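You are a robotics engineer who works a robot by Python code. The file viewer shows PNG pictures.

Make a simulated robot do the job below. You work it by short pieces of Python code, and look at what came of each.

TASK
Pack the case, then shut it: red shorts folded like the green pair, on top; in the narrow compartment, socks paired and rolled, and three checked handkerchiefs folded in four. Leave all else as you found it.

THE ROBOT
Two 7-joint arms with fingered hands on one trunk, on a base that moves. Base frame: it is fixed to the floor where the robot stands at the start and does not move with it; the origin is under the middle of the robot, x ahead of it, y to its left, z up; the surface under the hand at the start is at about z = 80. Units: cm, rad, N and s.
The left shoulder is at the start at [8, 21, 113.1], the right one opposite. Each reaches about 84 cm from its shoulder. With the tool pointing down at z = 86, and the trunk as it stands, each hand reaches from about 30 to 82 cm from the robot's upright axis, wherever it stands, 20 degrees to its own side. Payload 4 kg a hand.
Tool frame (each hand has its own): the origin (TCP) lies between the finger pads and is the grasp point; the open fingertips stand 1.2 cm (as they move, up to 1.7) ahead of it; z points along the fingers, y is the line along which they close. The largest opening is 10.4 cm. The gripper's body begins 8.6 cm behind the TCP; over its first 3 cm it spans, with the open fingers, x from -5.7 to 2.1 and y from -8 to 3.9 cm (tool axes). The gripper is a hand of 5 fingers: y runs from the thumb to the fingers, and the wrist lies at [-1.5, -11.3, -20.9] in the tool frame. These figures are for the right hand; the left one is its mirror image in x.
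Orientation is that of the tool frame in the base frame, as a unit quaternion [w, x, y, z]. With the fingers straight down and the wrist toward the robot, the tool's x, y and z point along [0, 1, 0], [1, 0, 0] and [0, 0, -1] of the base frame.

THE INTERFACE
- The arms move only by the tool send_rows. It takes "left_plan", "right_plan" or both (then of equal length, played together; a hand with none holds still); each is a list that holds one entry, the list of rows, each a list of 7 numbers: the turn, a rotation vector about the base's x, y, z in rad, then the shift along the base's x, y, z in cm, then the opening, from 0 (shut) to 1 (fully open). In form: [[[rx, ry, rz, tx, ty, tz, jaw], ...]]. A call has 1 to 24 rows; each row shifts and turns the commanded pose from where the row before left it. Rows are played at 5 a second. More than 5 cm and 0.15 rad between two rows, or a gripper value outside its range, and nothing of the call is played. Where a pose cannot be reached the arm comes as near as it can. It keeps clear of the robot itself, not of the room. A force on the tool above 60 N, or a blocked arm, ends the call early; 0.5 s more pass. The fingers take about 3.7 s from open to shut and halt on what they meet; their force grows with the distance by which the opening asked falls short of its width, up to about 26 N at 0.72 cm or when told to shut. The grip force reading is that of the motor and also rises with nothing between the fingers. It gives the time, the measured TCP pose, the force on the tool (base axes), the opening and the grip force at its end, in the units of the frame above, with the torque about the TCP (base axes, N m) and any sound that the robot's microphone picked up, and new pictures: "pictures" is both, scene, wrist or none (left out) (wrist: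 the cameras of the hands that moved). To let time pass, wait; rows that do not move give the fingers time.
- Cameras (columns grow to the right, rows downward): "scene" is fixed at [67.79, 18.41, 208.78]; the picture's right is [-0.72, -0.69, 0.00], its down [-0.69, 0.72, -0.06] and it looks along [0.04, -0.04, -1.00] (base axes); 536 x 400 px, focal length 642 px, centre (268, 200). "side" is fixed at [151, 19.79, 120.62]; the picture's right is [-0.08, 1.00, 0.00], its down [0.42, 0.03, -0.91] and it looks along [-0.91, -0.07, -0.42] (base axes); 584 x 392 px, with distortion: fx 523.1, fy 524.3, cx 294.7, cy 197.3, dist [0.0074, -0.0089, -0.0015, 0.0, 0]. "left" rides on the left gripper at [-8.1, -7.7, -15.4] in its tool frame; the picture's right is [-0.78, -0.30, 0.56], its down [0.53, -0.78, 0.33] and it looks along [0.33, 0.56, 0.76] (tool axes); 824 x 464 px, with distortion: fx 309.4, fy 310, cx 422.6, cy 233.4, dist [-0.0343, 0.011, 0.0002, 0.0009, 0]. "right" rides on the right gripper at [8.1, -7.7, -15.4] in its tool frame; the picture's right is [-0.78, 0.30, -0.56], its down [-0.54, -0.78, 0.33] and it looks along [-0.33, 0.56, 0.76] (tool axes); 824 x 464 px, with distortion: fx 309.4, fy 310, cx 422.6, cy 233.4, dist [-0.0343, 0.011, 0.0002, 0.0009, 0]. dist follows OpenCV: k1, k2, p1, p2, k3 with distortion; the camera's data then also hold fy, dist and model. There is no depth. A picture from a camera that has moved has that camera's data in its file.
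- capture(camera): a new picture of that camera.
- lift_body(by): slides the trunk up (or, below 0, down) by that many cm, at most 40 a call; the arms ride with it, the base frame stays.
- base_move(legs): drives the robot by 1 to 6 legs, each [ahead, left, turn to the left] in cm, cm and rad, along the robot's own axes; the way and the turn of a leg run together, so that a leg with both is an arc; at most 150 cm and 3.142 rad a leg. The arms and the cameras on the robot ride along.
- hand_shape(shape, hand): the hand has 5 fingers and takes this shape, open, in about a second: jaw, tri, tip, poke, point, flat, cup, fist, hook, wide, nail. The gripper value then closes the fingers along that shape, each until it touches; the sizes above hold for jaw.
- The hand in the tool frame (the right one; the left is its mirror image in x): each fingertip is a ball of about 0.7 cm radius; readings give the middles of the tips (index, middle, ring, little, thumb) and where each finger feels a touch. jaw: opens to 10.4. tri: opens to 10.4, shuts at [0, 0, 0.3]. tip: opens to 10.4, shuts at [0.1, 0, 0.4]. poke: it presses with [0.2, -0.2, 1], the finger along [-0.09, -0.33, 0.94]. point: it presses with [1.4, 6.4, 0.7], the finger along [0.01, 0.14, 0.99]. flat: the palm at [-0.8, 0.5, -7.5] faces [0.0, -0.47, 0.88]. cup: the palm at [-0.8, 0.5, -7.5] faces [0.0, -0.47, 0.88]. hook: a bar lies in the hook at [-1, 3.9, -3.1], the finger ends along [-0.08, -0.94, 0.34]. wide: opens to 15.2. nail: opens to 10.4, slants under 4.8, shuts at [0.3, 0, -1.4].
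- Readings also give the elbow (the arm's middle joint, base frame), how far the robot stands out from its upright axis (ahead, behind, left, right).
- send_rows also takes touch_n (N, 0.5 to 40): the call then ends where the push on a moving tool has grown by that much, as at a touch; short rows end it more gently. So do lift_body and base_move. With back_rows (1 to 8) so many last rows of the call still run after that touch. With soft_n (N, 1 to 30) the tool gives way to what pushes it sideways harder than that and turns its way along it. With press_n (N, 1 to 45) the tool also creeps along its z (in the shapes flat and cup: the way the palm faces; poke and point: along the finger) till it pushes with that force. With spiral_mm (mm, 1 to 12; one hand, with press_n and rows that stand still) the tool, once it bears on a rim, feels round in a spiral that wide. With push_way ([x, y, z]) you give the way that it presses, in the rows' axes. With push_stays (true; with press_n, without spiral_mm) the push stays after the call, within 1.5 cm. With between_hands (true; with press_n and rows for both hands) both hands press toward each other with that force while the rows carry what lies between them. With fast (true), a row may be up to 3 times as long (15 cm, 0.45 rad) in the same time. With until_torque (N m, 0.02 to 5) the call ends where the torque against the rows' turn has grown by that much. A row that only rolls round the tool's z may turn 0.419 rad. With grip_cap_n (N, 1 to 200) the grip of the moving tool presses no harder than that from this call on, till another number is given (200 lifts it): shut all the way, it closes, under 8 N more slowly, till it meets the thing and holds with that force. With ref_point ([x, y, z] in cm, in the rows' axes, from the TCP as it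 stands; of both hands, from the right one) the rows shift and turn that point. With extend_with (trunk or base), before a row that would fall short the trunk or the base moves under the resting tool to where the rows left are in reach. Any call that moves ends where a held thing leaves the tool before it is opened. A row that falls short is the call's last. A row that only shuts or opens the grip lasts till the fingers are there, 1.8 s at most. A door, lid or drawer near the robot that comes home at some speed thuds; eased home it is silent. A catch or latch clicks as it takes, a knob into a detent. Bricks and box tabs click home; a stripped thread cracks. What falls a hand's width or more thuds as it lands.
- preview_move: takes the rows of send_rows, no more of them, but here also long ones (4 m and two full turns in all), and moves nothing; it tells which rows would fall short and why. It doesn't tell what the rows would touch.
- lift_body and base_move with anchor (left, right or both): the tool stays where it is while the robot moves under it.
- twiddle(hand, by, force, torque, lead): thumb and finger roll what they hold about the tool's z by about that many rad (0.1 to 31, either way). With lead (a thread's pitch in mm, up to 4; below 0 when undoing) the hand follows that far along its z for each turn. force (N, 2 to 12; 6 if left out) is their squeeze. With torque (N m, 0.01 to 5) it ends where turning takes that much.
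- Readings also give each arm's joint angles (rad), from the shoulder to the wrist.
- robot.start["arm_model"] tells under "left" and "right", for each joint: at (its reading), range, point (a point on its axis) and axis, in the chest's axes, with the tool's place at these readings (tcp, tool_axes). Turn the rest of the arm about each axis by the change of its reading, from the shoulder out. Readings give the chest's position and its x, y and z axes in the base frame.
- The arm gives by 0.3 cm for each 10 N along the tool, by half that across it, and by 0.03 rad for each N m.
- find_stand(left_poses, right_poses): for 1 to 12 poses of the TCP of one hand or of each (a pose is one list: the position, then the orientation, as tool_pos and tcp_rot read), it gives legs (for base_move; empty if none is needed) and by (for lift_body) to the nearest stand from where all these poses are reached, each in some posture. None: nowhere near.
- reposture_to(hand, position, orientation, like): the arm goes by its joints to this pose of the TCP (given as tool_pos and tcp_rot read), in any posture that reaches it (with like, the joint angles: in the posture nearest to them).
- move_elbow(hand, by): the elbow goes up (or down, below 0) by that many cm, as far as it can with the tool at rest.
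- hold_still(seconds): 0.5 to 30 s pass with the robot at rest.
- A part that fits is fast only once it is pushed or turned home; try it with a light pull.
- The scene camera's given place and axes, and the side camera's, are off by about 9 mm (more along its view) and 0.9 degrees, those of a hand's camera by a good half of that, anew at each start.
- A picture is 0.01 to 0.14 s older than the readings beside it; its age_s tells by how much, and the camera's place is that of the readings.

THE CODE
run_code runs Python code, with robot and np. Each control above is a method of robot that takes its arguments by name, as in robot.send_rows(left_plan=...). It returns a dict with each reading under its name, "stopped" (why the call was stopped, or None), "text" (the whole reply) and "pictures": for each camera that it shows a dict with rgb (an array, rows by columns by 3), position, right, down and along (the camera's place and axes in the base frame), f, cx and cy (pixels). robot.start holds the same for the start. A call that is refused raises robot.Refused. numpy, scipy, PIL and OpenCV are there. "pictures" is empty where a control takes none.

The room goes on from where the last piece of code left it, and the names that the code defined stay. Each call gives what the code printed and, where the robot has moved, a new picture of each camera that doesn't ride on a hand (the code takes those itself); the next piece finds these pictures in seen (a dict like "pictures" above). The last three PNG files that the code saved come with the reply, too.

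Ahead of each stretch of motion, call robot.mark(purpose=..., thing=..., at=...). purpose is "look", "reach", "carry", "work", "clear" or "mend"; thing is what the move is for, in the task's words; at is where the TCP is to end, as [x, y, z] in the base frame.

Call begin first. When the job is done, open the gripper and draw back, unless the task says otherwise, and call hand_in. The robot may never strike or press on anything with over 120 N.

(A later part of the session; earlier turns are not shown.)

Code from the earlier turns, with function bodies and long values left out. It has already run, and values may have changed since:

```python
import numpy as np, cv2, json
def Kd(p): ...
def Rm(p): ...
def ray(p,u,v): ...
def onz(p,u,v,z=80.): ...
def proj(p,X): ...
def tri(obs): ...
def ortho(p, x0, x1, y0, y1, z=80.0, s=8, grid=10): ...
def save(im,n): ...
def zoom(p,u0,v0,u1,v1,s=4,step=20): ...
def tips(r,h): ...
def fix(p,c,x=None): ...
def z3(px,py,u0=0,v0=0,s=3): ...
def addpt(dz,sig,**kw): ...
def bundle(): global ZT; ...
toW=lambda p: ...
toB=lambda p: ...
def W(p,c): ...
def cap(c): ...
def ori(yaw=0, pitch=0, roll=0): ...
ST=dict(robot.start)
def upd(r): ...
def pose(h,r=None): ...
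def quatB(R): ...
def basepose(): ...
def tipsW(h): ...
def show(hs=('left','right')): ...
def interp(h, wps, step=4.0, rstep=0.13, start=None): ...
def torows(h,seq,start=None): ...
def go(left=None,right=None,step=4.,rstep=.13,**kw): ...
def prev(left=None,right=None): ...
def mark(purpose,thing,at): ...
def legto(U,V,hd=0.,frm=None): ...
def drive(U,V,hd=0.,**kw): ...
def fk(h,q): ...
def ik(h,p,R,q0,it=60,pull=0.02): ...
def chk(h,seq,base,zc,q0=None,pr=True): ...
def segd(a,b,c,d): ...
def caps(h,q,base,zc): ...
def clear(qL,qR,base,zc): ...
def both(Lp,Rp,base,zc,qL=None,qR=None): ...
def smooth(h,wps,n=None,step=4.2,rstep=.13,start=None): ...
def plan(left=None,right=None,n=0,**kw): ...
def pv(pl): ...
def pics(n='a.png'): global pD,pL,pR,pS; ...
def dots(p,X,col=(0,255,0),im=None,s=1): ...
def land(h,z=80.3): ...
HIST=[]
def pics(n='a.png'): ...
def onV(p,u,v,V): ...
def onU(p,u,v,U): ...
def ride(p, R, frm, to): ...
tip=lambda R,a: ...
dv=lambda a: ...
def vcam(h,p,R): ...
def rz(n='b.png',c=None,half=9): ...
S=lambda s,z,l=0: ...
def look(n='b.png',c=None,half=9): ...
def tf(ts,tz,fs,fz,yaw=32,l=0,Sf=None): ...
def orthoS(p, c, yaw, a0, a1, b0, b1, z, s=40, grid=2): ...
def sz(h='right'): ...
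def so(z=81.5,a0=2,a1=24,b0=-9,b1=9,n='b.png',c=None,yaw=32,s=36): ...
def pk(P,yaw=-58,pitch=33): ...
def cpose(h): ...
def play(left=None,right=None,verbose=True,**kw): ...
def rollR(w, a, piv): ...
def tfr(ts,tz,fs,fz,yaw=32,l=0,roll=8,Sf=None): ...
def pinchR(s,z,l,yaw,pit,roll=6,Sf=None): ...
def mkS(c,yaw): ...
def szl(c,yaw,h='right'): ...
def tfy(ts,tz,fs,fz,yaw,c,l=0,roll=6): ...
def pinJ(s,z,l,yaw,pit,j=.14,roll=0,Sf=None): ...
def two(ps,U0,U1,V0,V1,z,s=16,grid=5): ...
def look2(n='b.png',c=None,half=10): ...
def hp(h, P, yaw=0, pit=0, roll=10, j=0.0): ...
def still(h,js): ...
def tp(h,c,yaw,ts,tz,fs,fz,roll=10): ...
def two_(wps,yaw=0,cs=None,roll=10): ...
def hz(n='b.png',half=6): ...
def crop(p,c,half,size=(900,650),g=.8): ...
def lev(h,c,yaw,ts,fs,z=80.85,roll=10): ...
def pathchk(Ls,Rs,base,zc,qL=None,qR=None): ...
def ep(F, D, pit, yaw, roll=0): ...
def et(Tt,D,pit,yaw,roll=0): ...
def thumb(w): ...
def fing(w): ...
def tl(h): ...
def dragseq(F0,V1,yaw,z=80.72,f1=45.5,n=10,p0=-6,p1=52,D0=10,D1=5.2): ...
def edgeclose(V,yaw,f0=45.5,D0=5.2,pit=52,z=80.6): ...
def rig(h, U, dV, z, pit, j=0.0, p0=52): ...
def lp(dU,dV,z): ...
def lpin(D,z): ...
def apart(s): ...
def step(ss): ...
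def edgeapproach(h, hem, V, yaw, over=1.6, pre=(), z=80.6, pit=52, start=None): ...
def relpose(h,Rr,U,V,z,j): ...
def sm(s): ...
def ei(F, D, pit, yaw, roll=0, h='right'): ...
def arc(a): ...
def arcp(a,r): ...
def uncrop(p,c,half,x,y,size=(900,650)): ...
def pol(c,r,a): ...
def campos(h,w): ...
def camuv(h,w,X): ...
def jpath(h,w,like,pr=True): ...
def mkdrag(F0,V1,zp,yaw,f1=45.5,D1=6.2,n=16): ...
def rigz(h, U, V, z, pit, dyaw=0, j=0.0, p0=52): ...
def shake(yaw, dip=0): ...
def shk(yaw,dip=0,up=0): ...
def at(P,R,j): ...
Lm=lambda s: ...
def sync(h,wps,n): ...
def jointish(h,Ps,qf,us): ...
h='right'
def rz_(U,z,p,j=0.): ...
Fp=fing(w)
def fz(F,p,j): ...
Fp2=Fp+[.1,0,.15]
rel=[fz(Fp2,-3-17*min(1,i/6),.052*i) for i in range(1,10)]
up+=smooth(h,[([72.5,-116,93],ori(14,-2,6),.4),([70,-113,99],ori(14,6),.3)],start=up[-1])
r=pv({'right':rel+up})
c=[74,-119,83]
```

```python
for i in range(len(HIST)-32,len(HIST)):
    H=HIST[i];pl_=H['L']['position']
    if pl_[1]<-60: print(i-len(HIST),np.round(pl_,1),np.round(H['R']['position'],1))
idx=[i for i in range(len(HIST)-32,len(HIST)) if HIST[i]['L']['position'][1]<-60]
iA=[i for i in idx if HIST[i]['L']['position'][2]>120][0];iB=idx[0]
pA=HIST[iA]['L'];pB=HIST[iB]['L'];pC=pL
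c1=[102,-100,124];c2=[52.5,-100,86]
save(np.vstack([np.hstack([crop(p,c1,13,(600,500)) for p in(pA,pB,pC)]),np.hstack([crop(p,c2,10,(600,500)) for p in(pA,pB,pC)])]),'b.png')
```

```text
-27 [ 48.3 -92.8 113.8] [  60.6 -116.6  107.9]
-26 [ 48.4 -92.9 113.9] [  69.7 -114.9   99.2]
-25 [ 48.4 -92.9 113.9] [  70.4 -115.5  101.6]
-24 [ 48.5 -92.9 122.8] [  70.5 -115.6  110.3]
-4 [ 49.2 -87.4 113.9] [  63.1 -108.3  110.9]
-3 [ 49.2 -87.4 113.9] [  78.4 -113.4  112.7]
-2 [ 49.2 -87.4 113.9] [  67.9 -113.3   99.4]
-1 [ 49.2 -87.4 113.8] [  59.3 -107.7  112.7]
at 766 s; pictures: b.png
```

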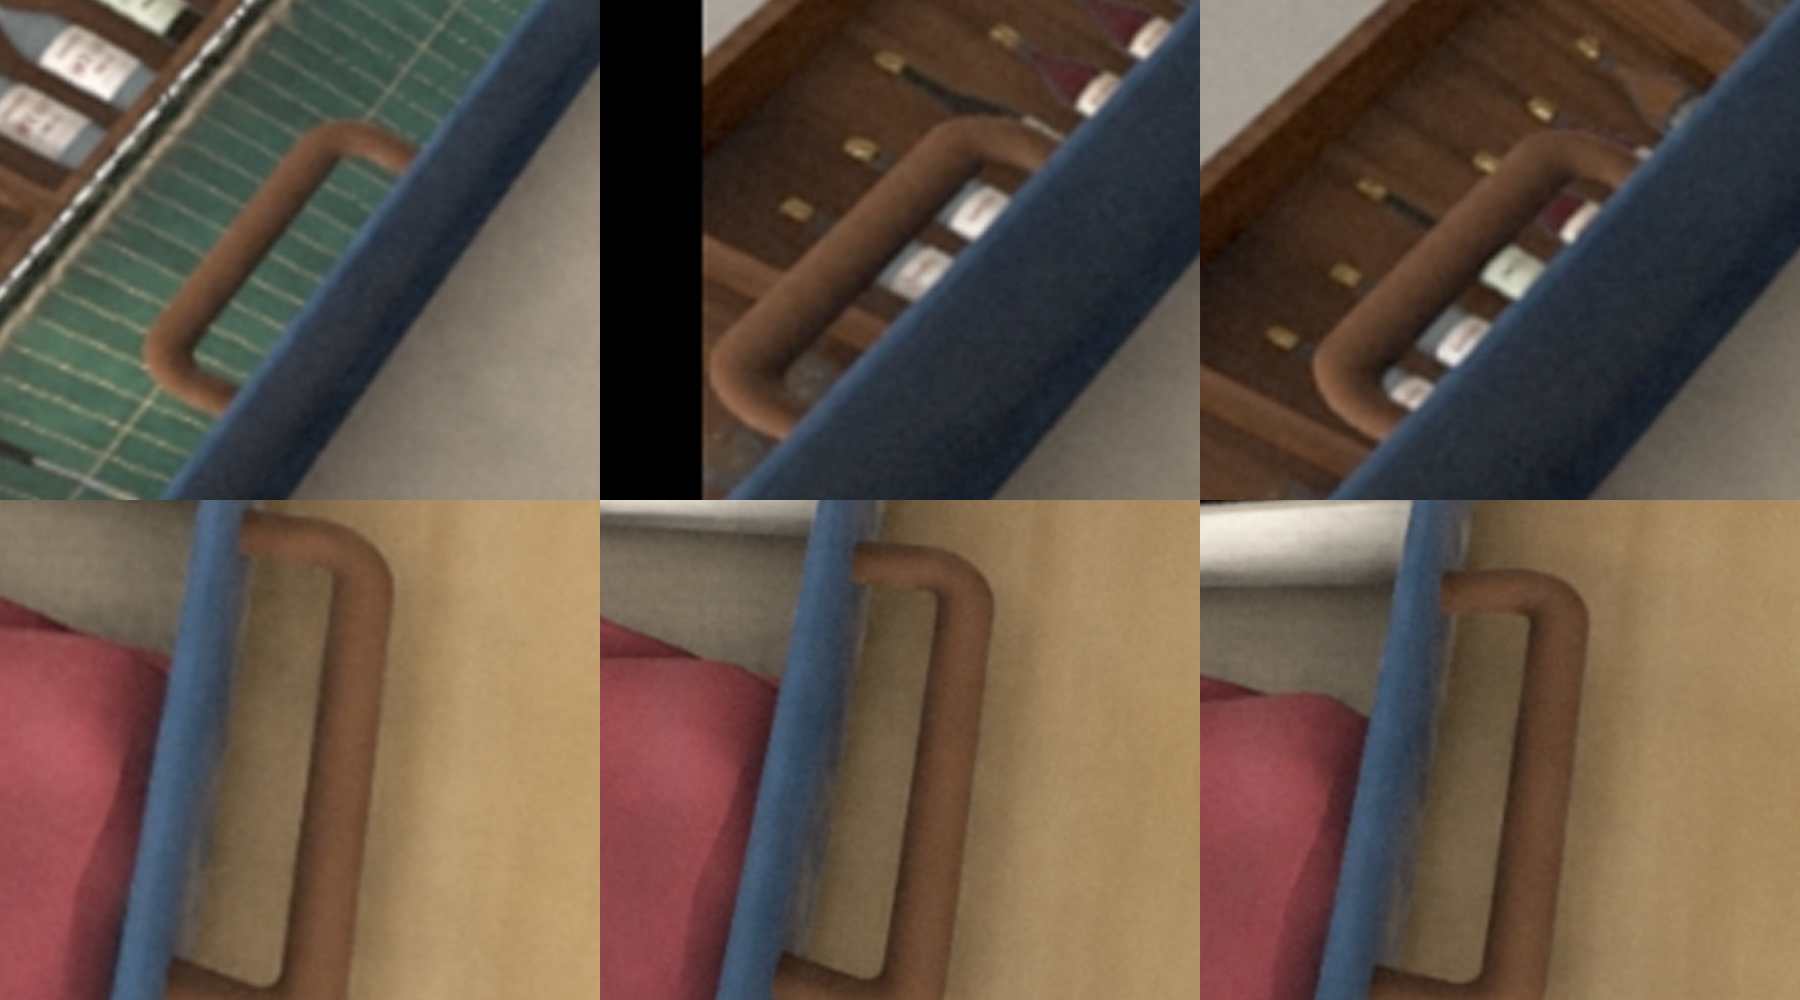

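```python
pics('a.png')
```

```text
at 766 s; pictures: a.png
```

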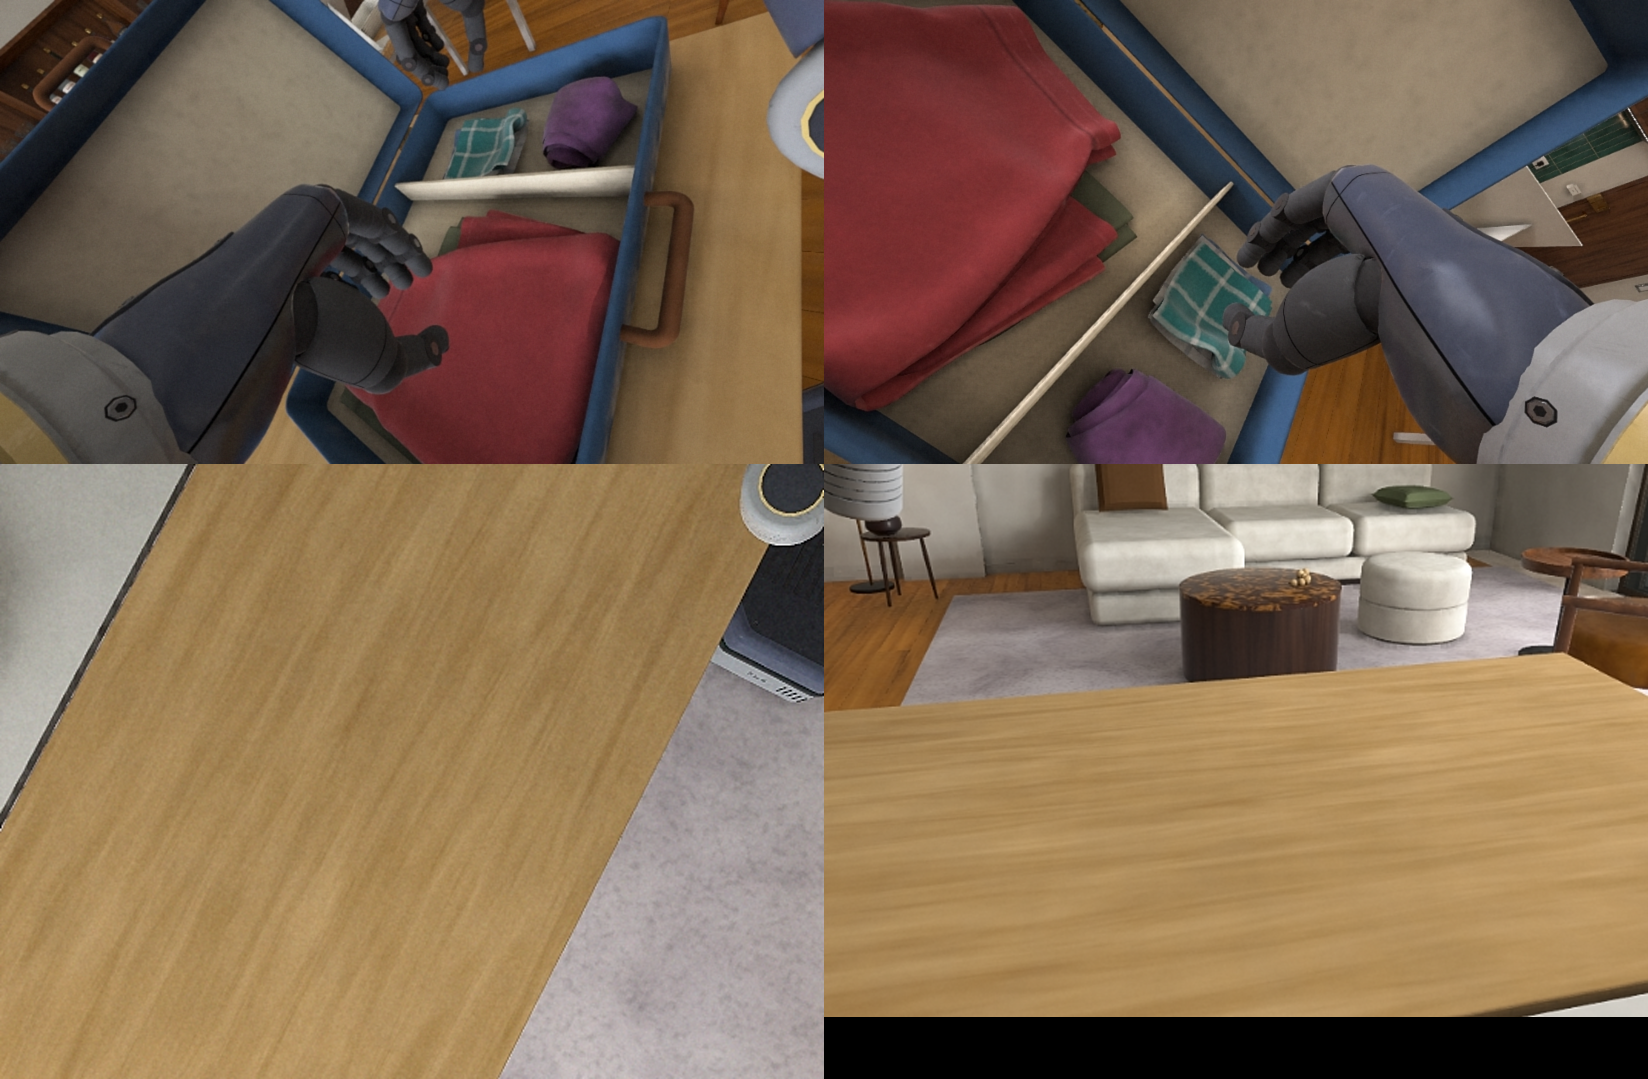

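```python
c1=[102,-100,124];c2=[52.5,-100,86];S=(600,500)
for p in (pA,pB,pC): print(np.round(p['position'],1))
ims=[crop(p,c1,13,S) for p in (pA,pB,pC)]
ims2=[crop(p,c2,10,S) for p in (pA,pB,pC)]
save(np.vstack([np.hstack(ims),np.hstack(ims2)]),'b.png')
for pts in ([(172,360),(142,378),(142,378)],[(345,140),(375,138),(362,150)]):
    print(tri([uncrop(p,c1,13,x,y,S) for p,(x,y) in zip((pA,pB,pC),pts)]))
print(tri([uncrop(p,c2,10,x,y,S) for p,(x,y) in zip((pA,pB,pC),[(350,60),(358,78),(352,100)])]))
print(len(HIST), type(HIST[0]))
```

```text
[ 48.5 -92.9 122.8]
[ 48.3 -92.8 113.8]
[ 49.2 -87.4 113.8]
(array([104.88119144, -95.38107041, 124.95858294]), [array([-0.4, -0.1]), array([-0.4,  0.3]), array([ 0.9, -0.1])])
(array([ 104.54646531, -104.20591486,  124.92250712]), [array([-0.8,  0.4]), array([ 0.4, -0.2]), array([ 0.7, -0.2])])
(array([  52.11142596, -106.14320044,   83.61206197]), [array([ 1.4, -0.2]), array([-0.8,  0.7]), array([-0.9, -0.3])])
164 <class 'dict'>
at 766 s; pictures: b.png
```

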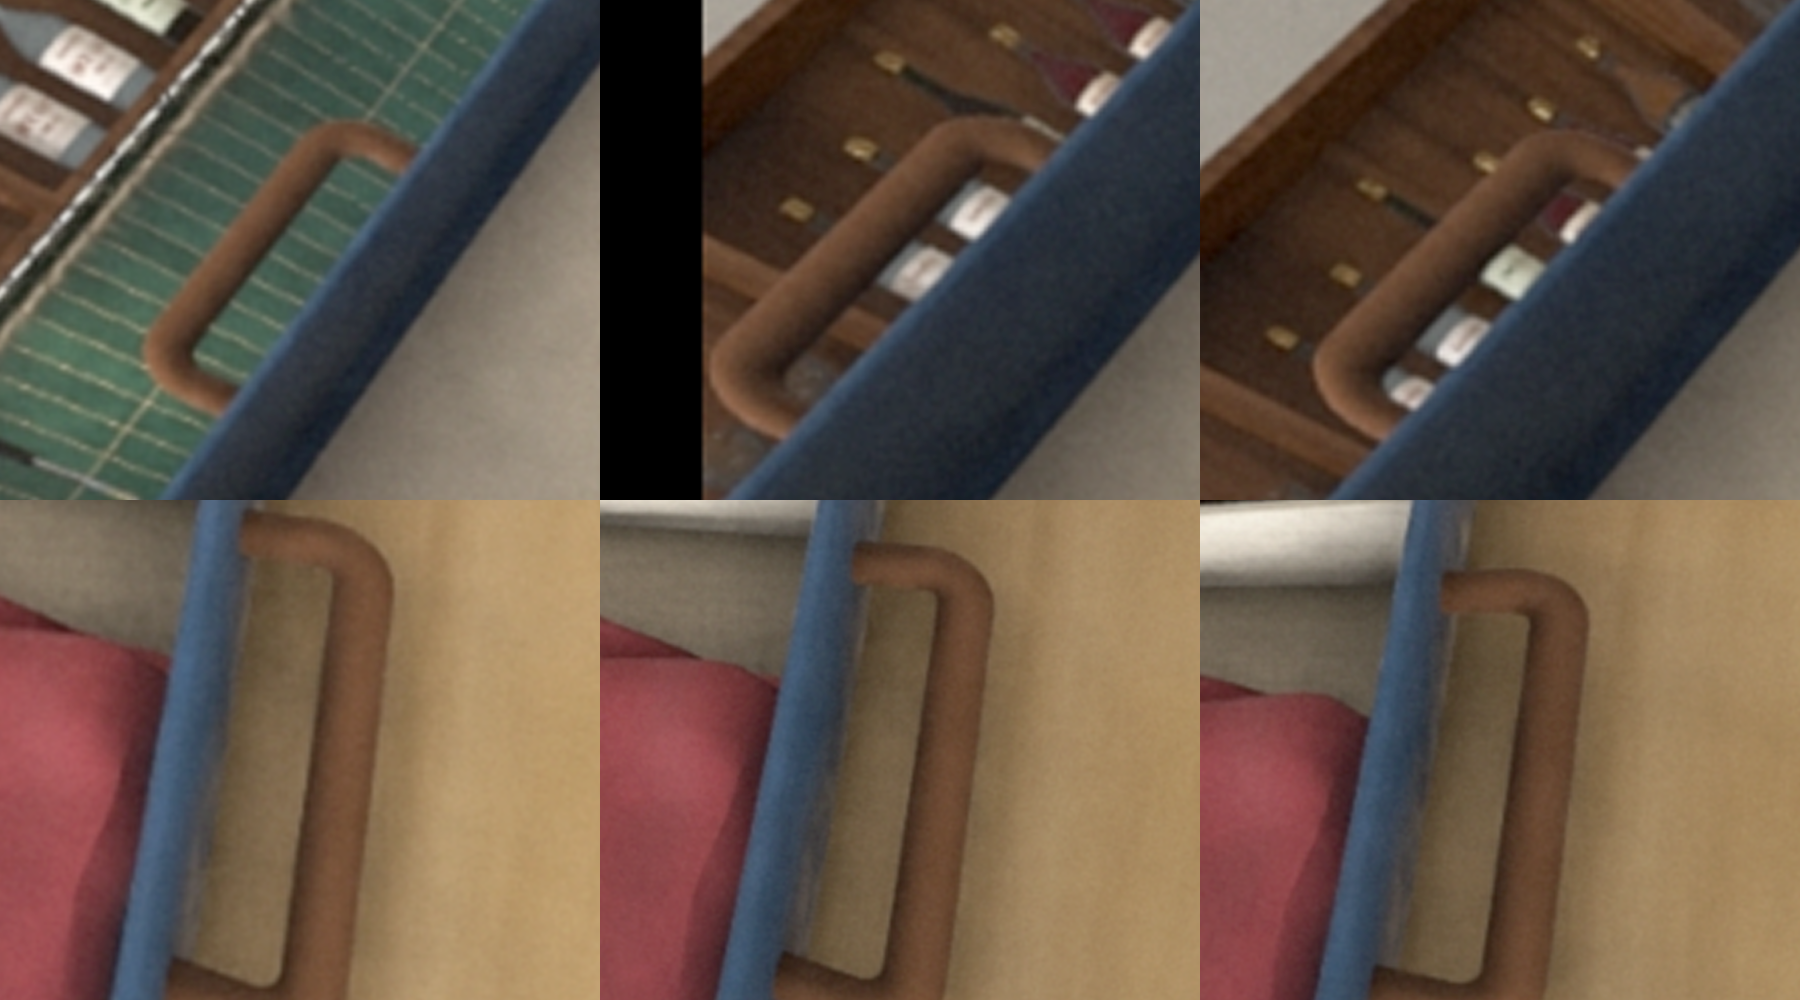

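```python
print(HIST[0].keys())
Hc=np.array([104.7,-99.8,124.9])
cands=[]
for i,hh in enumerate(HIST):
    for k,p in hh.items():
        if isinstance(p,dict) and 'rgb' in p and p['rgb'].shape[1]==824:
            d=np.dot(Hc-np.array(p['position']),p['along'])
            if d>5:
                u,v=proj(p,Hc)[0]
                ang=np.degrees(np.arccos(d/np.linalg.norm(Hc-np.array(p['position']))))
                if 15<u<810 and 15<v<450 and ang<62: cands.append((i,k));print(i,k,np.round(p['position'],1),round(u),round(v))
```

```text
dict_keys(['L', 'R', 'S', 'D', 'st'])
10 R [ 68.5 -55.2 129.9] 809 325
11 R [ 59.8 -55.  120.7] 599 348
12 L [ 57.9 -87.  121.3] 488 90
12 R [ 58.  -93.7 120.6] 445 178
13 R [ 65.6 -92.  108.1] 646 42
70 L [ 46.8 -91.1 112.8] 27 103
71 L [ 46.8 -91.1 112.8] 28 102
72 L [ 46.8 -91.1 112.8] 27 102
73 L [ 46.8 -91.1 112.9] 28 103
74 L [ 46.8 -91.1 112.8] 28 102
75 L [ 46.8 -91.  112.8] 28 102
76 L [ 46.8 -91.  112.8] 28 102
87 R [25.9  4.7 82.3] 767 287
88 R [25.7  5.1 83.7] 754 293
92 R [25.6 -3.9 84.1] 734 276
93 R [25.5 -3.8 84.1] 734 277
94 R [ 25.6 -12.9  84.2] 714 260
95 R [ 25.4 -16.9  84.2] 705 253
96 R [ 24.9 -19.8  84.2] 697 247
97 R [ 24.2 -22.   84.1] 693 242
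98 R [ 23.2 -24.3  84.1] 687 238
99 R [ 25.5 -16.2  84.1] 706 253
100 R [ 24.6 -20.6  84.1] 694 245
101 R [ 25.6 -16.   84.2] 706 254
102 R [ 25.5 -16.   84.2] 707 254
103 R [ 22.1 -22.9  84.4] 691 243
104 R [ 22.1 -23.   84.3] 687 242
105 R [ 22.1 -22.9  84.4] 686 242
108 R [ 25.8 -26.3  82.1] 693 229
111 R [ 26.  -21.2  82. ] 703 237
112 R [ 25.9 -21.1  82. ] 703 237
120 R [27.7 -8.1 82.1] 742 265
121 R [ 25.7 -11.   84.1] 723 264
132 R [ 25.5 -16.9  81.8] 713 244
133 R [ 26.6 -15.   82.2] 668 228
134 R [ 26.3 -15.   84. ] 664 234
135 R [ 37.1 -48.9 107.9] 714 245
136 L [ 48.3 -92.8 113.8] 39 110
137 L [ 48.4 -92.9 113.9] 39 111
138 L [ 48.4 -92.9 113.9] 40 110
139 L [ 48.5 -92.9 122.8] 133 159
145 R [ 25.8 -10.   81.9] 768 275
146 R [ 38.3  -4.2 118.1] 636 379
147 R [ 38.3  -4.2 118.1] 636 379
148 R [ 57.    6.5 120.1] 393 86
149 R [ 57.    6.5 120.1] 393 86
150 R [ 57.    6.5 120.1] 393 86
155 R [25.9 -5.3 82. ] 742 268
158 R [25.9 -5.  82.1] 743 270
159 L [ 49.2 -87.4 113.9] 69 67
160 L [ 49.2 -87.4 113.9] 69 68
161 L [ 49.2 -87.4 113.9] 69 68
162 L [ 49.2 -87.4 113.8] 68 67
163 L [ 49.2 -87.4 113.8] 68 67
at 766 s; pictures: none, as the robot has not moved
```

```python
sel=[HIST[10]['R'],HIST[11]['R'],HIST[12]['L'],HIST[12]['R'],HIST[13]['R'],HIST[135]['R']]
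ims=[crop(p,Hc,11,S).copy() for p in sel]
for im in ims: cv2.drawMarker(im,(300,250),(255,255,0),cv2.MARKER_CROSS,12,1)
save(np.vstack([np.hstack(ims[:3]),np.hstack(ims[3:])]),'b.png')
save(np.vstack([np.hstack([HIST[10]['R']['rgb'],HIST[11]['R']['rgb']]),np.hstack([HIST[12]['L']['rgb'],HIST[12]['R']['rgb']])]),'c.png')
```

```text
at 766 s; pictures: b.png, c.png
```

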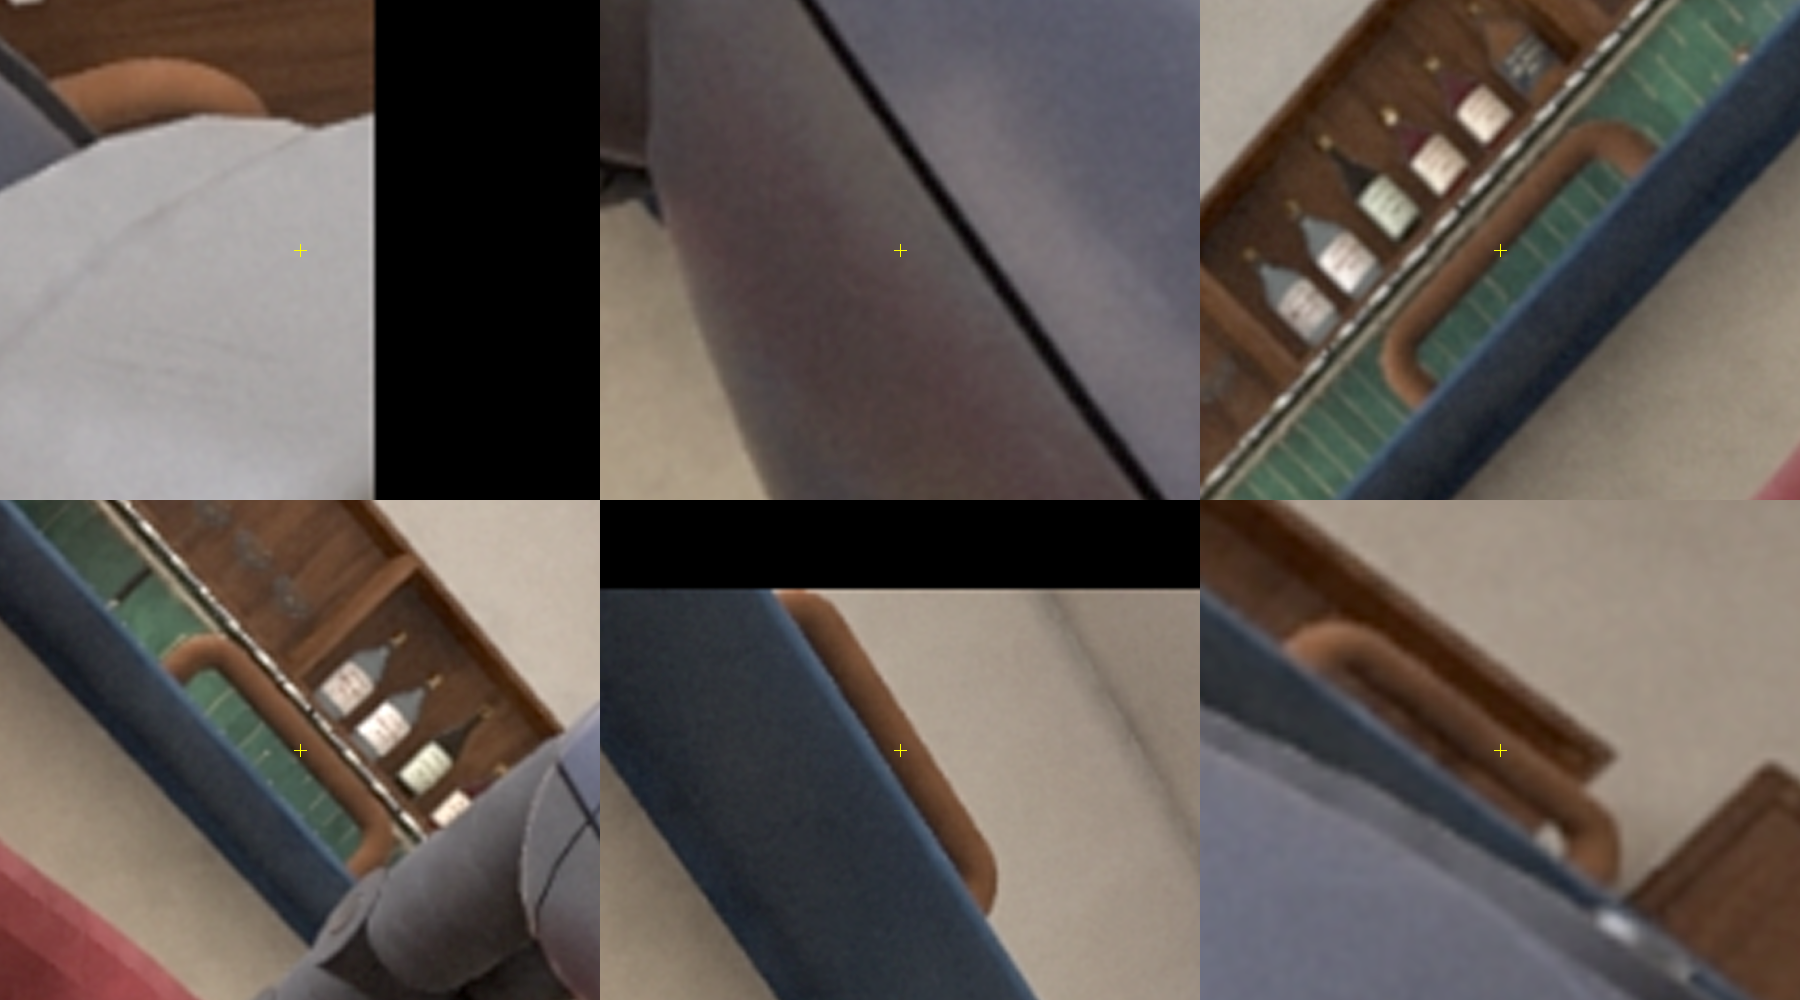

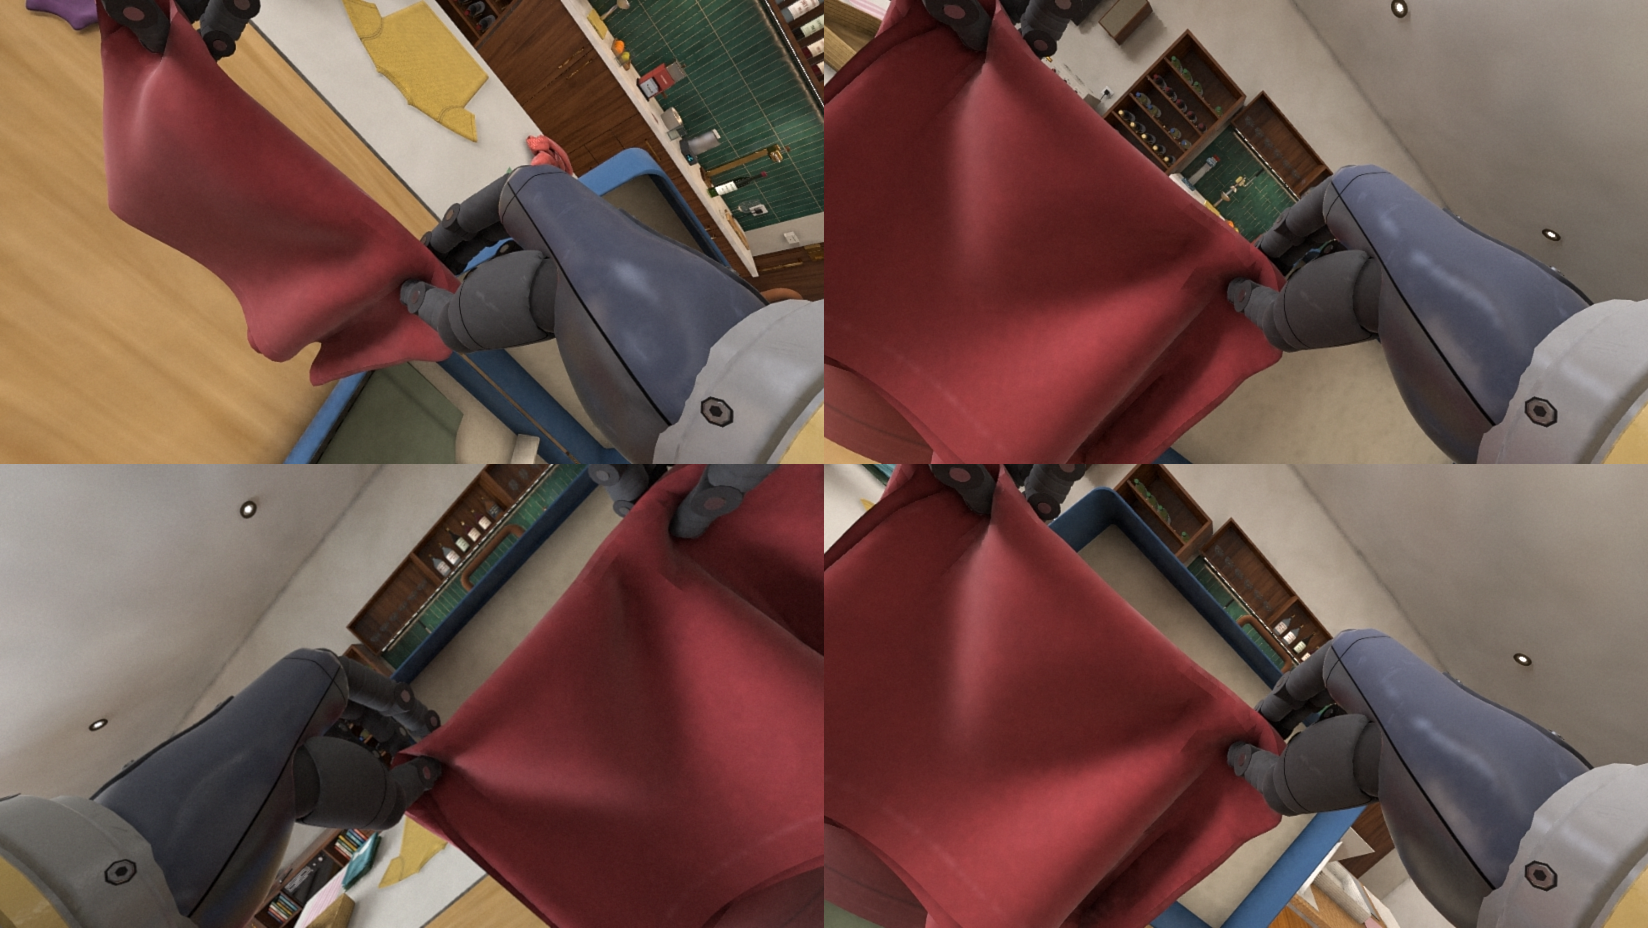

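```python
oL=[uncrop(p,c1,13,x,y,S) for p,(x,y) in zip((pA,pB,pC),[(172,360),(142,378),(142,378)])]
oR=[uncrop(p,c1,13,x,y,S) for p,(x,y) in zip((pA,pB,pC),[(345,140),(375,138),(362,150)])]
oL+=[uncrop(sel[2],Hc,11,200,355,S),uncrop(sel[3],Hc,11,212,152,S),uncrop(sel[4],Hc,11,200,108,S),uncrop(sel[5],Hc,11,130,140,S)]
oR+=[uncrop(sel[2],Hc,11,395,138,S),uncrop(sel[3],Hc,11,374,330,S),uncrop(sel[4],Hc,11,378,372,S),uncrop(sel[5],Hc,11,392,325,S)]
print(tri(oL));print(tri(oR))
# hinge crops
hc=[91.5,-112,87.3]
ims=[crop(p,hc,16,S).copy() for p in (pA,pC,pR)]
ims2=[crop(p,[91.5,-90,87.3],16,S).copy() for p in (HIST[10]['R'],HIST[13]['R'],pR)]
for im in ims+ims2: cv2.drawMarker(im,(300,250),(255,255,0),cv2.MARKER_CROSS,12,1)
save(np.vstack([np.hstack(ims),np.hstack(ims2)]),'b.png')
```

```text
(array([105.97995383, -95.35620795, 125.10308488]), [array([-1.7, -0.1]), array([0. , 1.3]), array([0.7, 1.6]), array([-0.5,  0.4]), array([1.1, 0.7]), array([-1.8,  2.5]), array([ 1.6, -0.1])])
(array([ 105.83830249, -104.36730308,  125.1368208 ]), [array([-2.6,  0.2]), array([0.2, 0.7]), array([-0.1,  1.4]), array([-1.5,  2.1]), array([1.7, 1. ]), array([-1. ,  2.9]), array([1.6, 0.6])])
at 766 s; pictures: b.png
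```

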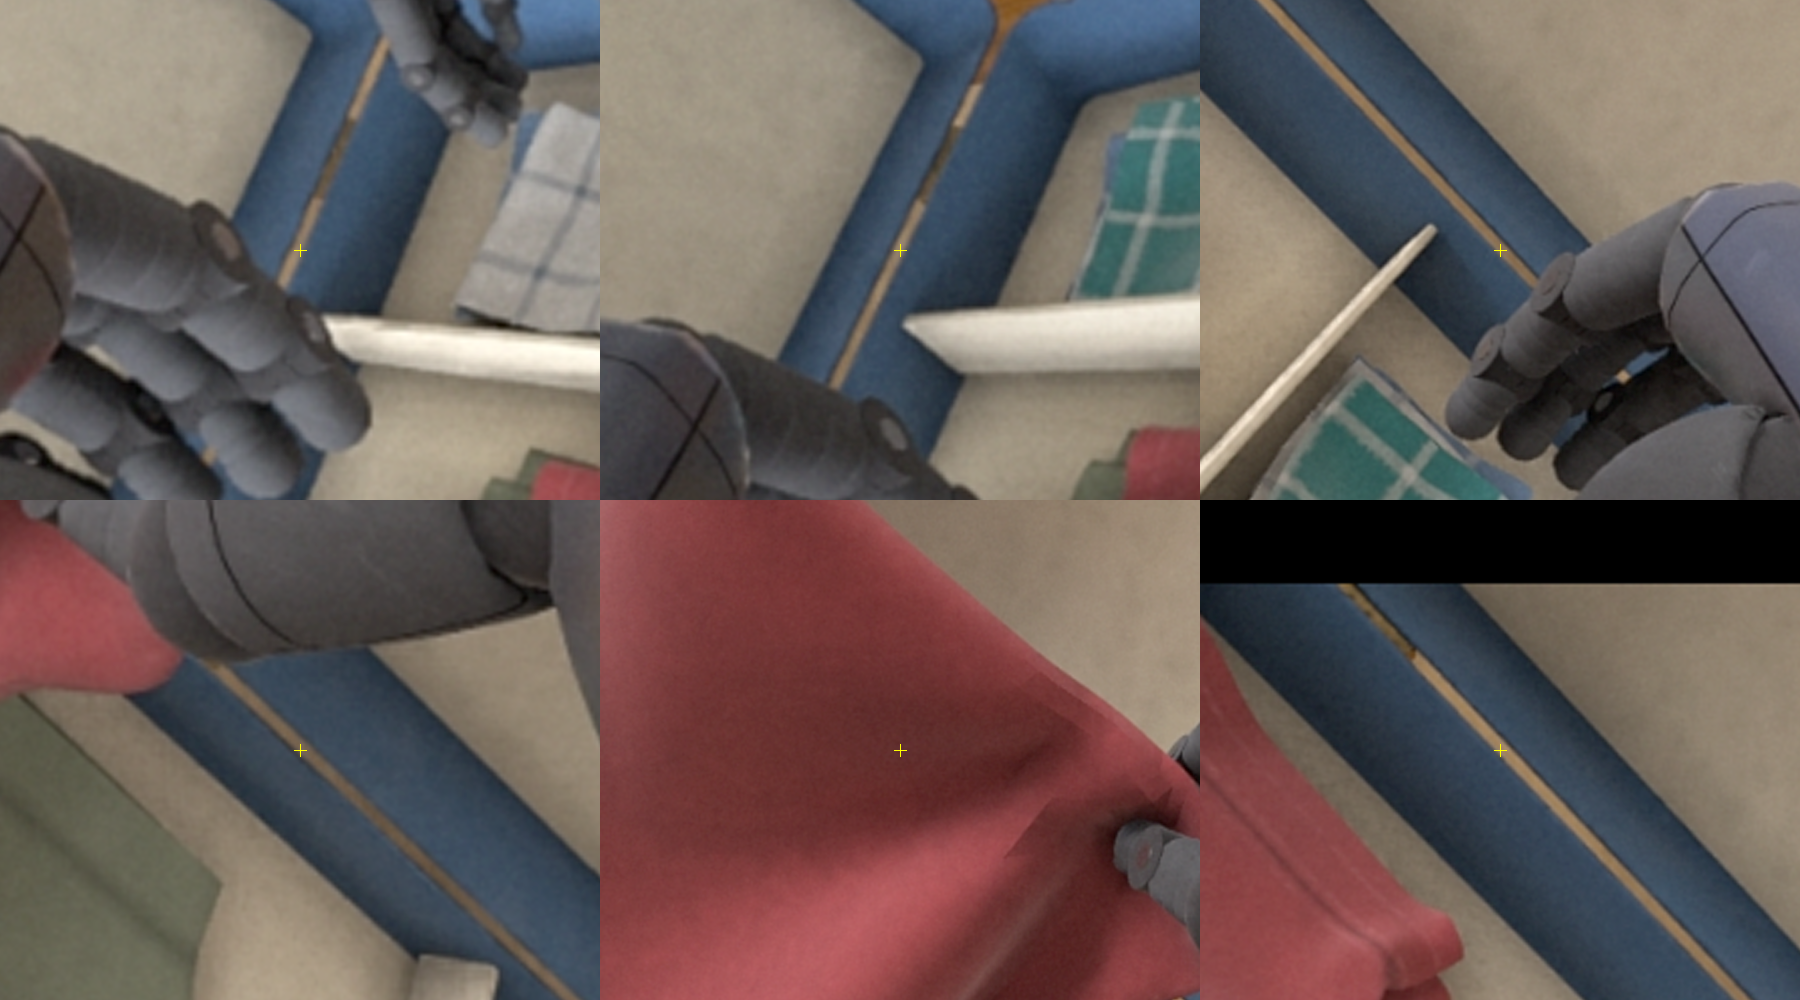

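```python
am=robot.start['arm_model']['right']
print([ (j['range']) for j in am['joints']] if 'joints' in am else am)
show()
print({k:v for k,v in ST.items() if 'out' in k or 'chest' in k})
```

```text
{'at': [0.00925, 0.70407, -0.01326, 1.73625, 0.00611, -1.79367, 0.0082], 'range': [[-1.8675, 1.8675], [-1.15192, 2.16421], [-2.56563, 2.56563], [0.03491, 2.56563], [-2.86234, 2.86234], [-2.00713, 2.00713], [-3.00197, 3.00197]], 'point': [[7.71, -21.07, 6.52], [7.73, -21.07, -0.48], [13.57, -21.12, -7.33], [25.68, -21.25, -24.6], [30.33, -21.17, -15.97], [43.45, -21.04, -0.35], [47.68, -21.04, -5.93]], 'axis': [[0.0024, 0.0006, -1.0], [-0.0093, -1.0, -0.0006], [0.6492, -0.0056, -0.7606], [0.0008, -1.0, 0.008], [0.6434, 0.0066, 0.7655], [0.0054, -1.0, 0.004], [0.6043, 0.0001, -0.7967]], 'slides': [False, False, False, False, False, False, False], 'tcp': [54.86, -19.53, -21.23], 'tool_axes': [[0.0012, 1.0, 0.001], [1.0, -0.0012, 0.0031], [0.0031, 0.001, -1.0]]}
left p [ 62.04 -89.23  99.96] y [ 0.65 -0.74  0.17] z [ 0.11 -0.12 -0.99] open 2.98 grip 0.1 F [0.5 1.5 2.1] elb [ 51. -48. 112.] q [ 0.52  1.26 -1.49  2.01  0.85 -1.1   0.66]
right p [  70.02 -113.06   98.68] y [0.96 0.24 0.1 ] z [ 0.1   0.02 -0.99] open 3.14 grip 0.0 F [-0.6 -1.  -2.1] elb [  42. -106.   94.] q [ 0.09  0.55  0.38  1.91  0.28 -1.82 -0.56]
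base [ 19.97  -85.195   0.006] chest z 121.59 t 765.5 stopped None
{'stands out': [56.0, 27.0, 44.0, 38.0], 'chest position': [43.88, -75.66, 121.59], 'chest axes': [[0.9557, 0.2943, -0.0029], [-0.2943, 0.9557, 0.0004], [0.0028, 0.0005, 1.0]], "right joints allow a turn about the tool's z of": [3.84, -3.142], "left joints allow a turn about the tool's z of": [3.491, -2.269]}
at 766 s; pictures: none, as the robot has not moved
```

```python
HG=np.array([91.7,87.5]);RH=40.1;A0=20.4   # handle angle from vertical (+ = leaning back)
def bar(a): return np.array([HG[0]+RH*np.sin(np.radians(a)),-98.1,HG[1]+RH*np.cos(np.radians(a))])
def gp(a,pit,dz=1.0,j=0.,yaw=0):
    R=ori(yaw,pit,0);return (bar(a)+R.apply([0,0,dz]),R,j)
q0=np.array(ST['right_joint angles'])
def test(a,pit,U,zc,V=-85.2,q=q0):
    w=gp(a,pit);return ik('right',w[0]-[U,V,zc],w[1].as_matrix(),q)
for zc in (122,130,138):
  for U in (20,26,30):
    print(zc,U,' | '.join('p%d e%.1f/%.2f m%.2f q4 %.2f'%((pit,)+(lambda r:(r[1],r[2],r[4],r[0][3]))(test(A0,pit,U,zc))) for pit in (10,20,30,40,50)))
print()
for zc in (114,122,130):
  for U in (-15,-10,-5,0,5):
    print(zc,U,' | '.join('p%d e%.1f/%.2f m%.2f q4 %.2f q6 %.2f'%((pit,)+(lambda r:(r[1],r[2],r[4],r[0][3],r[0][5]))(test(-84.6,pit,U,zc))) for pit in (40,50,60,70)))
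```

```text
122 20 p10 e3.5/0.18 m0.02 q4 0.05 | p20 e1.9/0.09 m0.02 q4 0.05 | p30 e0.4/0.01 m0.02 q4 0.05 | p40 e0.0/0.00 m0.37 q4 0.40 | p50 e0.0/0.00 m0.55 q4 0.58
122 26 p10 e0.7/0.04 m0.02 q4 0.05 | p20 e0.0/0.00 m0.38 q4 0.42 | p30 e0.0/0.00 m0.67 q4 0.72 | p40 e0.0/0.00 m0.82 q4 0.91 | p50 e0.0/0.00 m0.94 q4 1.02
122 30 p10 e0.0/0.00 m0.39 q4 0.43 | p20 e0.0/0.00 m0.63 q4 0.77 | p30 e0.0/0.00 m0.78 q4 0.99 | p40 e0.0/0.00 m0.92 q4 1.14 | p50 e0.0/0.00 m1.04 q4 1.24
130 20 p10 e2.6/0.13 m0.02 q4 0.05 | p20 e1.0/0.05 m0.02 q4 0.05 | p30 e0.0/0.00 m0.22 q4 0.26 | p40 e0.0/0.00 m0.48 q4 0.52 | p50 e0.0/0.00 m0.60 q4 0.63
130 26 p10 e0.0/0.00 m0.18 q4 0.22 | p20 e0.0/0.00 m0.59 q4 0.63 | p30 e0.0/0.00 m0.81 q4 0.85 | p40 e0.0/0.00 m0.95 q4 0.98 | p50 e0.0/0.00 m1.02 q4 1.05
130 30 p10 e0.0/0.00 m0.64 q4 0.67 | p20 e0.0/0.00 m0.78 q4 0.92 | p30 e0.0/0.00 m0.92 q4 1.09 | p40 e0.0/0.00 m1.11 q4 1.21 | p50 e0.0/0.00 m1.22 q4 1.27
138 20 p10 e2.2/0.10 m0.02 q4 0.05 | p20 e0.6/0.02 m0.02 q4 0.05 | p30 e0.0/0.00 m0.29 q4 0.33 | p40 e0.0/0.00 m0.48 q4 0.51 | p50 e0.0/0.00 m0.54 q4 0.57
138 26 p10 e0.0/0.00 m0.37 q4 0.41 | p20 e0.0/0.00 m0.67 q4 0.70 | p30 e0.0/0.00 m0.84 q4 0.88 | p40 e0.0/0.00 m0.94 q4 0.98 | p50 e0.0/0.00 m0.98 q4 1.01
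138 30 p10 e0.0/0.00 m0.74 q4 0.78 | p20 e0.0/0.00 m0.90 q4 0.99 | p30 e0.0/0.00 m1.07 q4 1.12 | p40 e0.0/0.00 m1.17 q4 1.21 | p50 e0.0/0.00 m1.20 q4 1.23

114 -15 p40 e0.0/0.00 m1.05 q4 1.52 q6 -0.62 | p50 e0.0/0.00 m1.07 q4 1.49 q6 -0.34 | p60 e0.0/0.00 m1.14 q4 1.42 q6 -0.03 | p70 e0.0/0.00 m1.26 q4 1.30 q6 0.28
114 -10 p40 e0.0/0.00 m0.85 q4 1.72 q6 -0.69 | p50 e0.0/0.00 m0.88 q4 1.68 q6 -0.40 | p60 e0.0/0.00 m0.96 q4 1.61 q6 -0.10 | p70 e0.0/0.00 m0.95 q4 1.49 q6 0.26
114 -5 p40 e0.0/0.00 m0.67 q4 1.90 q6 -0.73 | p50 e0.0/0.00 m0.71 q4 1.85 q6 -0.46 | p60 e0.0/0.00 m0.79 q4 1.77 q6 -0.26 | p70 e0.0/0.00 m0.79 q4 1.65 q6 0.29
114 0 p40 e0.0/0.00 m0.51 q4 2.06 q6 -0.76 | p50 e0.0/0.00 m0.56 q4 2.01 q6 -0.48 | p60 e0.0/0.00 m0.65 q4 1.91 q6 -0.03 | p70 e0.0/0.00 m0.78 q4 1.79 q6 0.29
114 5 p40 e0.0/0.00 m0.36 q4 2.20 q6 -0.77 | p50 e0.0/0.00 m0.43 q4 2.14 q6 -0.43 | p60 e0.0/0.00 m0.53 q4 2.03 q6 0.07 | p70 e0.0/0.00 m0.66 q4 1.90 q6 0.36
122 -15 p40 e0.0/0.00 m1.21 q4 1.36 q6 -0.38 | p50 e0.0/0.00 m1.20 q4 1.30 q6 -0.07 | p60 e0.0/0.00 m1.15 q4 1.19 q6 0.23 | p70 e0.0/0.00 m0.99 q4 1.02 q6 0.56
122 -10 p40 e0.0/0.00 m1.01 q4 1.55 q6 -0.44 | p50 e0.0/0.00 m1.08 q4 1.49 q6 -0.17 | p60 e0.0/0.00 m0.83 q4 1.38 q6 0.21 | p70 e0.0/0.00 m1.19 q4 1.22 q6 0.54
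122 -5 p40 e0.0/0.00 m0.84 q4 1.72 q6 -0.48 | p50 e0.0/0.00 m0.92 q4 1.65 q6 -0.27 | p60 e0.0/0.00 m0.63 q4 1.53 q6 0.22 | p70 e0.0/0.00 m1.13 q4 1.38 q6 0.55
122 0 p40 e0.0/0.00 m0.70 q4 1.87 q6 -0.49 | p50 e0.0/0.00 m0.78 q4 1.79 q6 -0.13 | p60 e0.0/0.00 m0.83 q4 1.67 q6 0.26 | p70 e0.0/0.00 m0.96 q4 1.52 q6 0.57
122 5 p40 e0.0/0.00 m0.57 q4 2.00 q6 -0.44 | p50 e0.0/0.00 m0.66 q4 1.90 q6 0.02 | p60 e0.0/0.00 m0.70 q4 1.77 q6 0.32 | p70 e0.0/0.00 m0.80 q4 1.62 q6 0.63
130 -15 p40 e0.0/0.00 m1.09 q4 1.12 q6 -0.10 | p50 e0.0/0.00 m0.98 q4 1.02 q6 0.20 | p60 e0.0/0.00 m0.82 q4 0.86 q6 0.52 | p70 e0.0/0.00 m0.57 q4 0.61 q6 0.87
130 -10 p40 e0.0/0.00 m1.24 q4 1.32 q6 -0.19 | p50 e0.0/0.00 m0.78 q4 1.22 q6 0.18 | p60 e0.0/0.00 m1.03 q4 1.07 q6 0.51 | p70 e0.0/0.00 m0.82 q4 0.85 q6 0.80
130 -5 p40 e0.0/0.00 m1.08 q4 1.49 q6 -0.28 | p50 e0.0/0.00 m0.45 q4 1.38 q6 0.19 | p60 e0.0/0.00 m1.15 q4 1.23 q6 0.52 | p70 e0.0/0.00 m1.00 q4 1.04 q6 0.81
130 0 p40 e0.0/0.00 m0.94 q4 1.63 q6 -0.22 | p50 e0.0/0.00 m0.84 q4 1.51 q6 0.21 | p60 e0.0/0.00 m0.97 q4 1.36 q6 0.52 | p70 e0.0/0.00 m1.05 q4 1.18 q6 0.84
130 5 p40 e0.0/0.00 m0.73 q4 1.74 q6 -0.05 | p50 e0.0/0.00 m0.72 q4 1.62 q6 0.27 | p60 e0.0/0.00 m0.82 q4 1.47 q6 0.58 | p70 e0.0/0.00 m0.91 q4 1.28 q6 0.90
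at 766 s; pictures: none, as the robot has not moved
```

```python
Us=[toW(np.array(h['st']['chest position']))[:3].round(1) for h in HIST]
print(sorted(set(tuple(u) for u in Us),key=lambda u:-u[0])[:8])
a=HIST[0]['D']['rgb'];b=HIST[0]['S']['rgb']
save(np.hstack([cv2.resize(a,(876,588)),cv2.resize(b,(788,588))]),'b.png')
print(HIST[0]['st']['stands out'])
```

```text
[(np.float64(31.5), np.float64(8.2), np.float64(121.6)), (np.float64(31.5), np.float64(8.1), np.float64(121.5)), (np.float64(31.5), np.float64(8.1), np.float64(121.6)), (np.float64(31.5), np.float64(8.2), np.float64(113.6)), (np.float64(31.4), np.float64(8.2), np.float64(121.6)), (np.float64(31.4), np.float64(8.0), np.float64(121.5)), (np.float64(31.4), np.float64(8.1), np.float64(113.6)), (np.float64(31.4), np.float64(8.0), np.float64(121.6))]
[77.0, 27.0, 41.0, 40.0]
at 766 s; pictures: b.png
```

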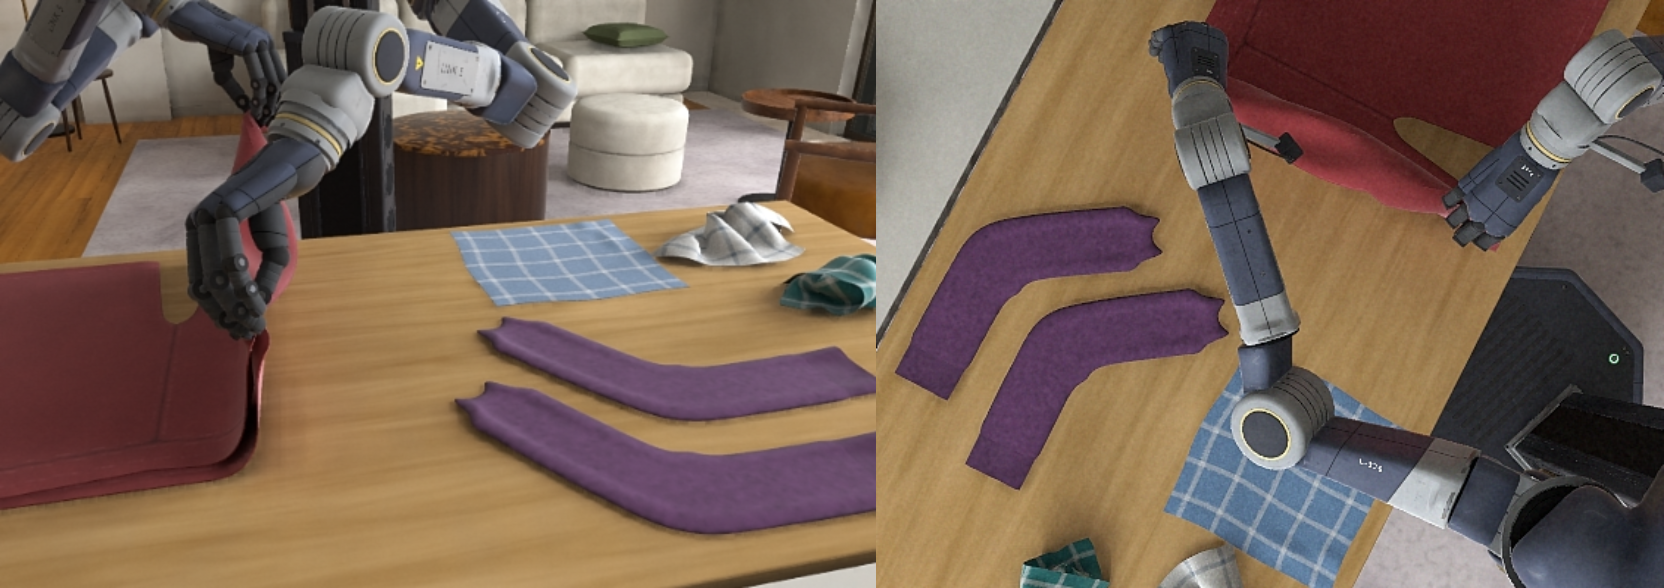

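```python
def lidpts(th,L=36.5,Dp=7,V0=-71.3,V1=-128.3):
    t=np.radians(th);er=np.array([np.sin(t),0,np.cos(t)]);et_=np.array([np.cos(t),0,-np.sin(t)]);o=np.array([HG[0],0,HG[1]])
    P=lambda r,d,v:o+er*r+et_*d+[0,v,0]
    return [[P(0,0,V0),P(L,0,V0),P(L,0,V1),P(0,0,V1),P(0,0,V0)],[P(0,Dp,V0),P(L,Dp,V0),P(L,Dp,V1),P(0,Dp,V1),P(0,Dp,V0)],[P(L,3.8,-94.9),P(39.9,3.8,-94.9),P(39.9,3.8,-104.9),P(L,3.8,-104.9)]]
def over(p,polys,k=2):
    im=cv2.resize(p['rgb'],None,fx=k,fy=k,interpolation=cv2.INTER_CUBIC).copy()
    for pl_,col in zip(polys,[(255,255,0),(0,255,0),(255,0,255),(0,255,255)]*3):
        for a,b in zip(pl_[:-1],pl_[1:]):
            for s in np.linspace(0,1,40):
                X=a+(b-a)*s;d=X-np.array(p['position'])
                if np.dot(d,p['along'])/np.linalg.norm(d)>.45:
                    u,v=proj(p,X)[0];cv2.circle(im,(int(u*k+k/2),int(v*k+k/2)),1,col,-1)
    return im
rim=[np.array(x,float) for x in [(55,-71.3,87),(91.5,-71.3,87),(91.5,-128.3,87),(55,-128.3,87),(55,-71.3,87)]]
save(np.vstack([over(pA,lidpts(15)+[rim]),over(HIST[12]['R'],lidpts(15)+[rim])]),'b.png')
```

```text
at 766 s; pictures: b.png
```

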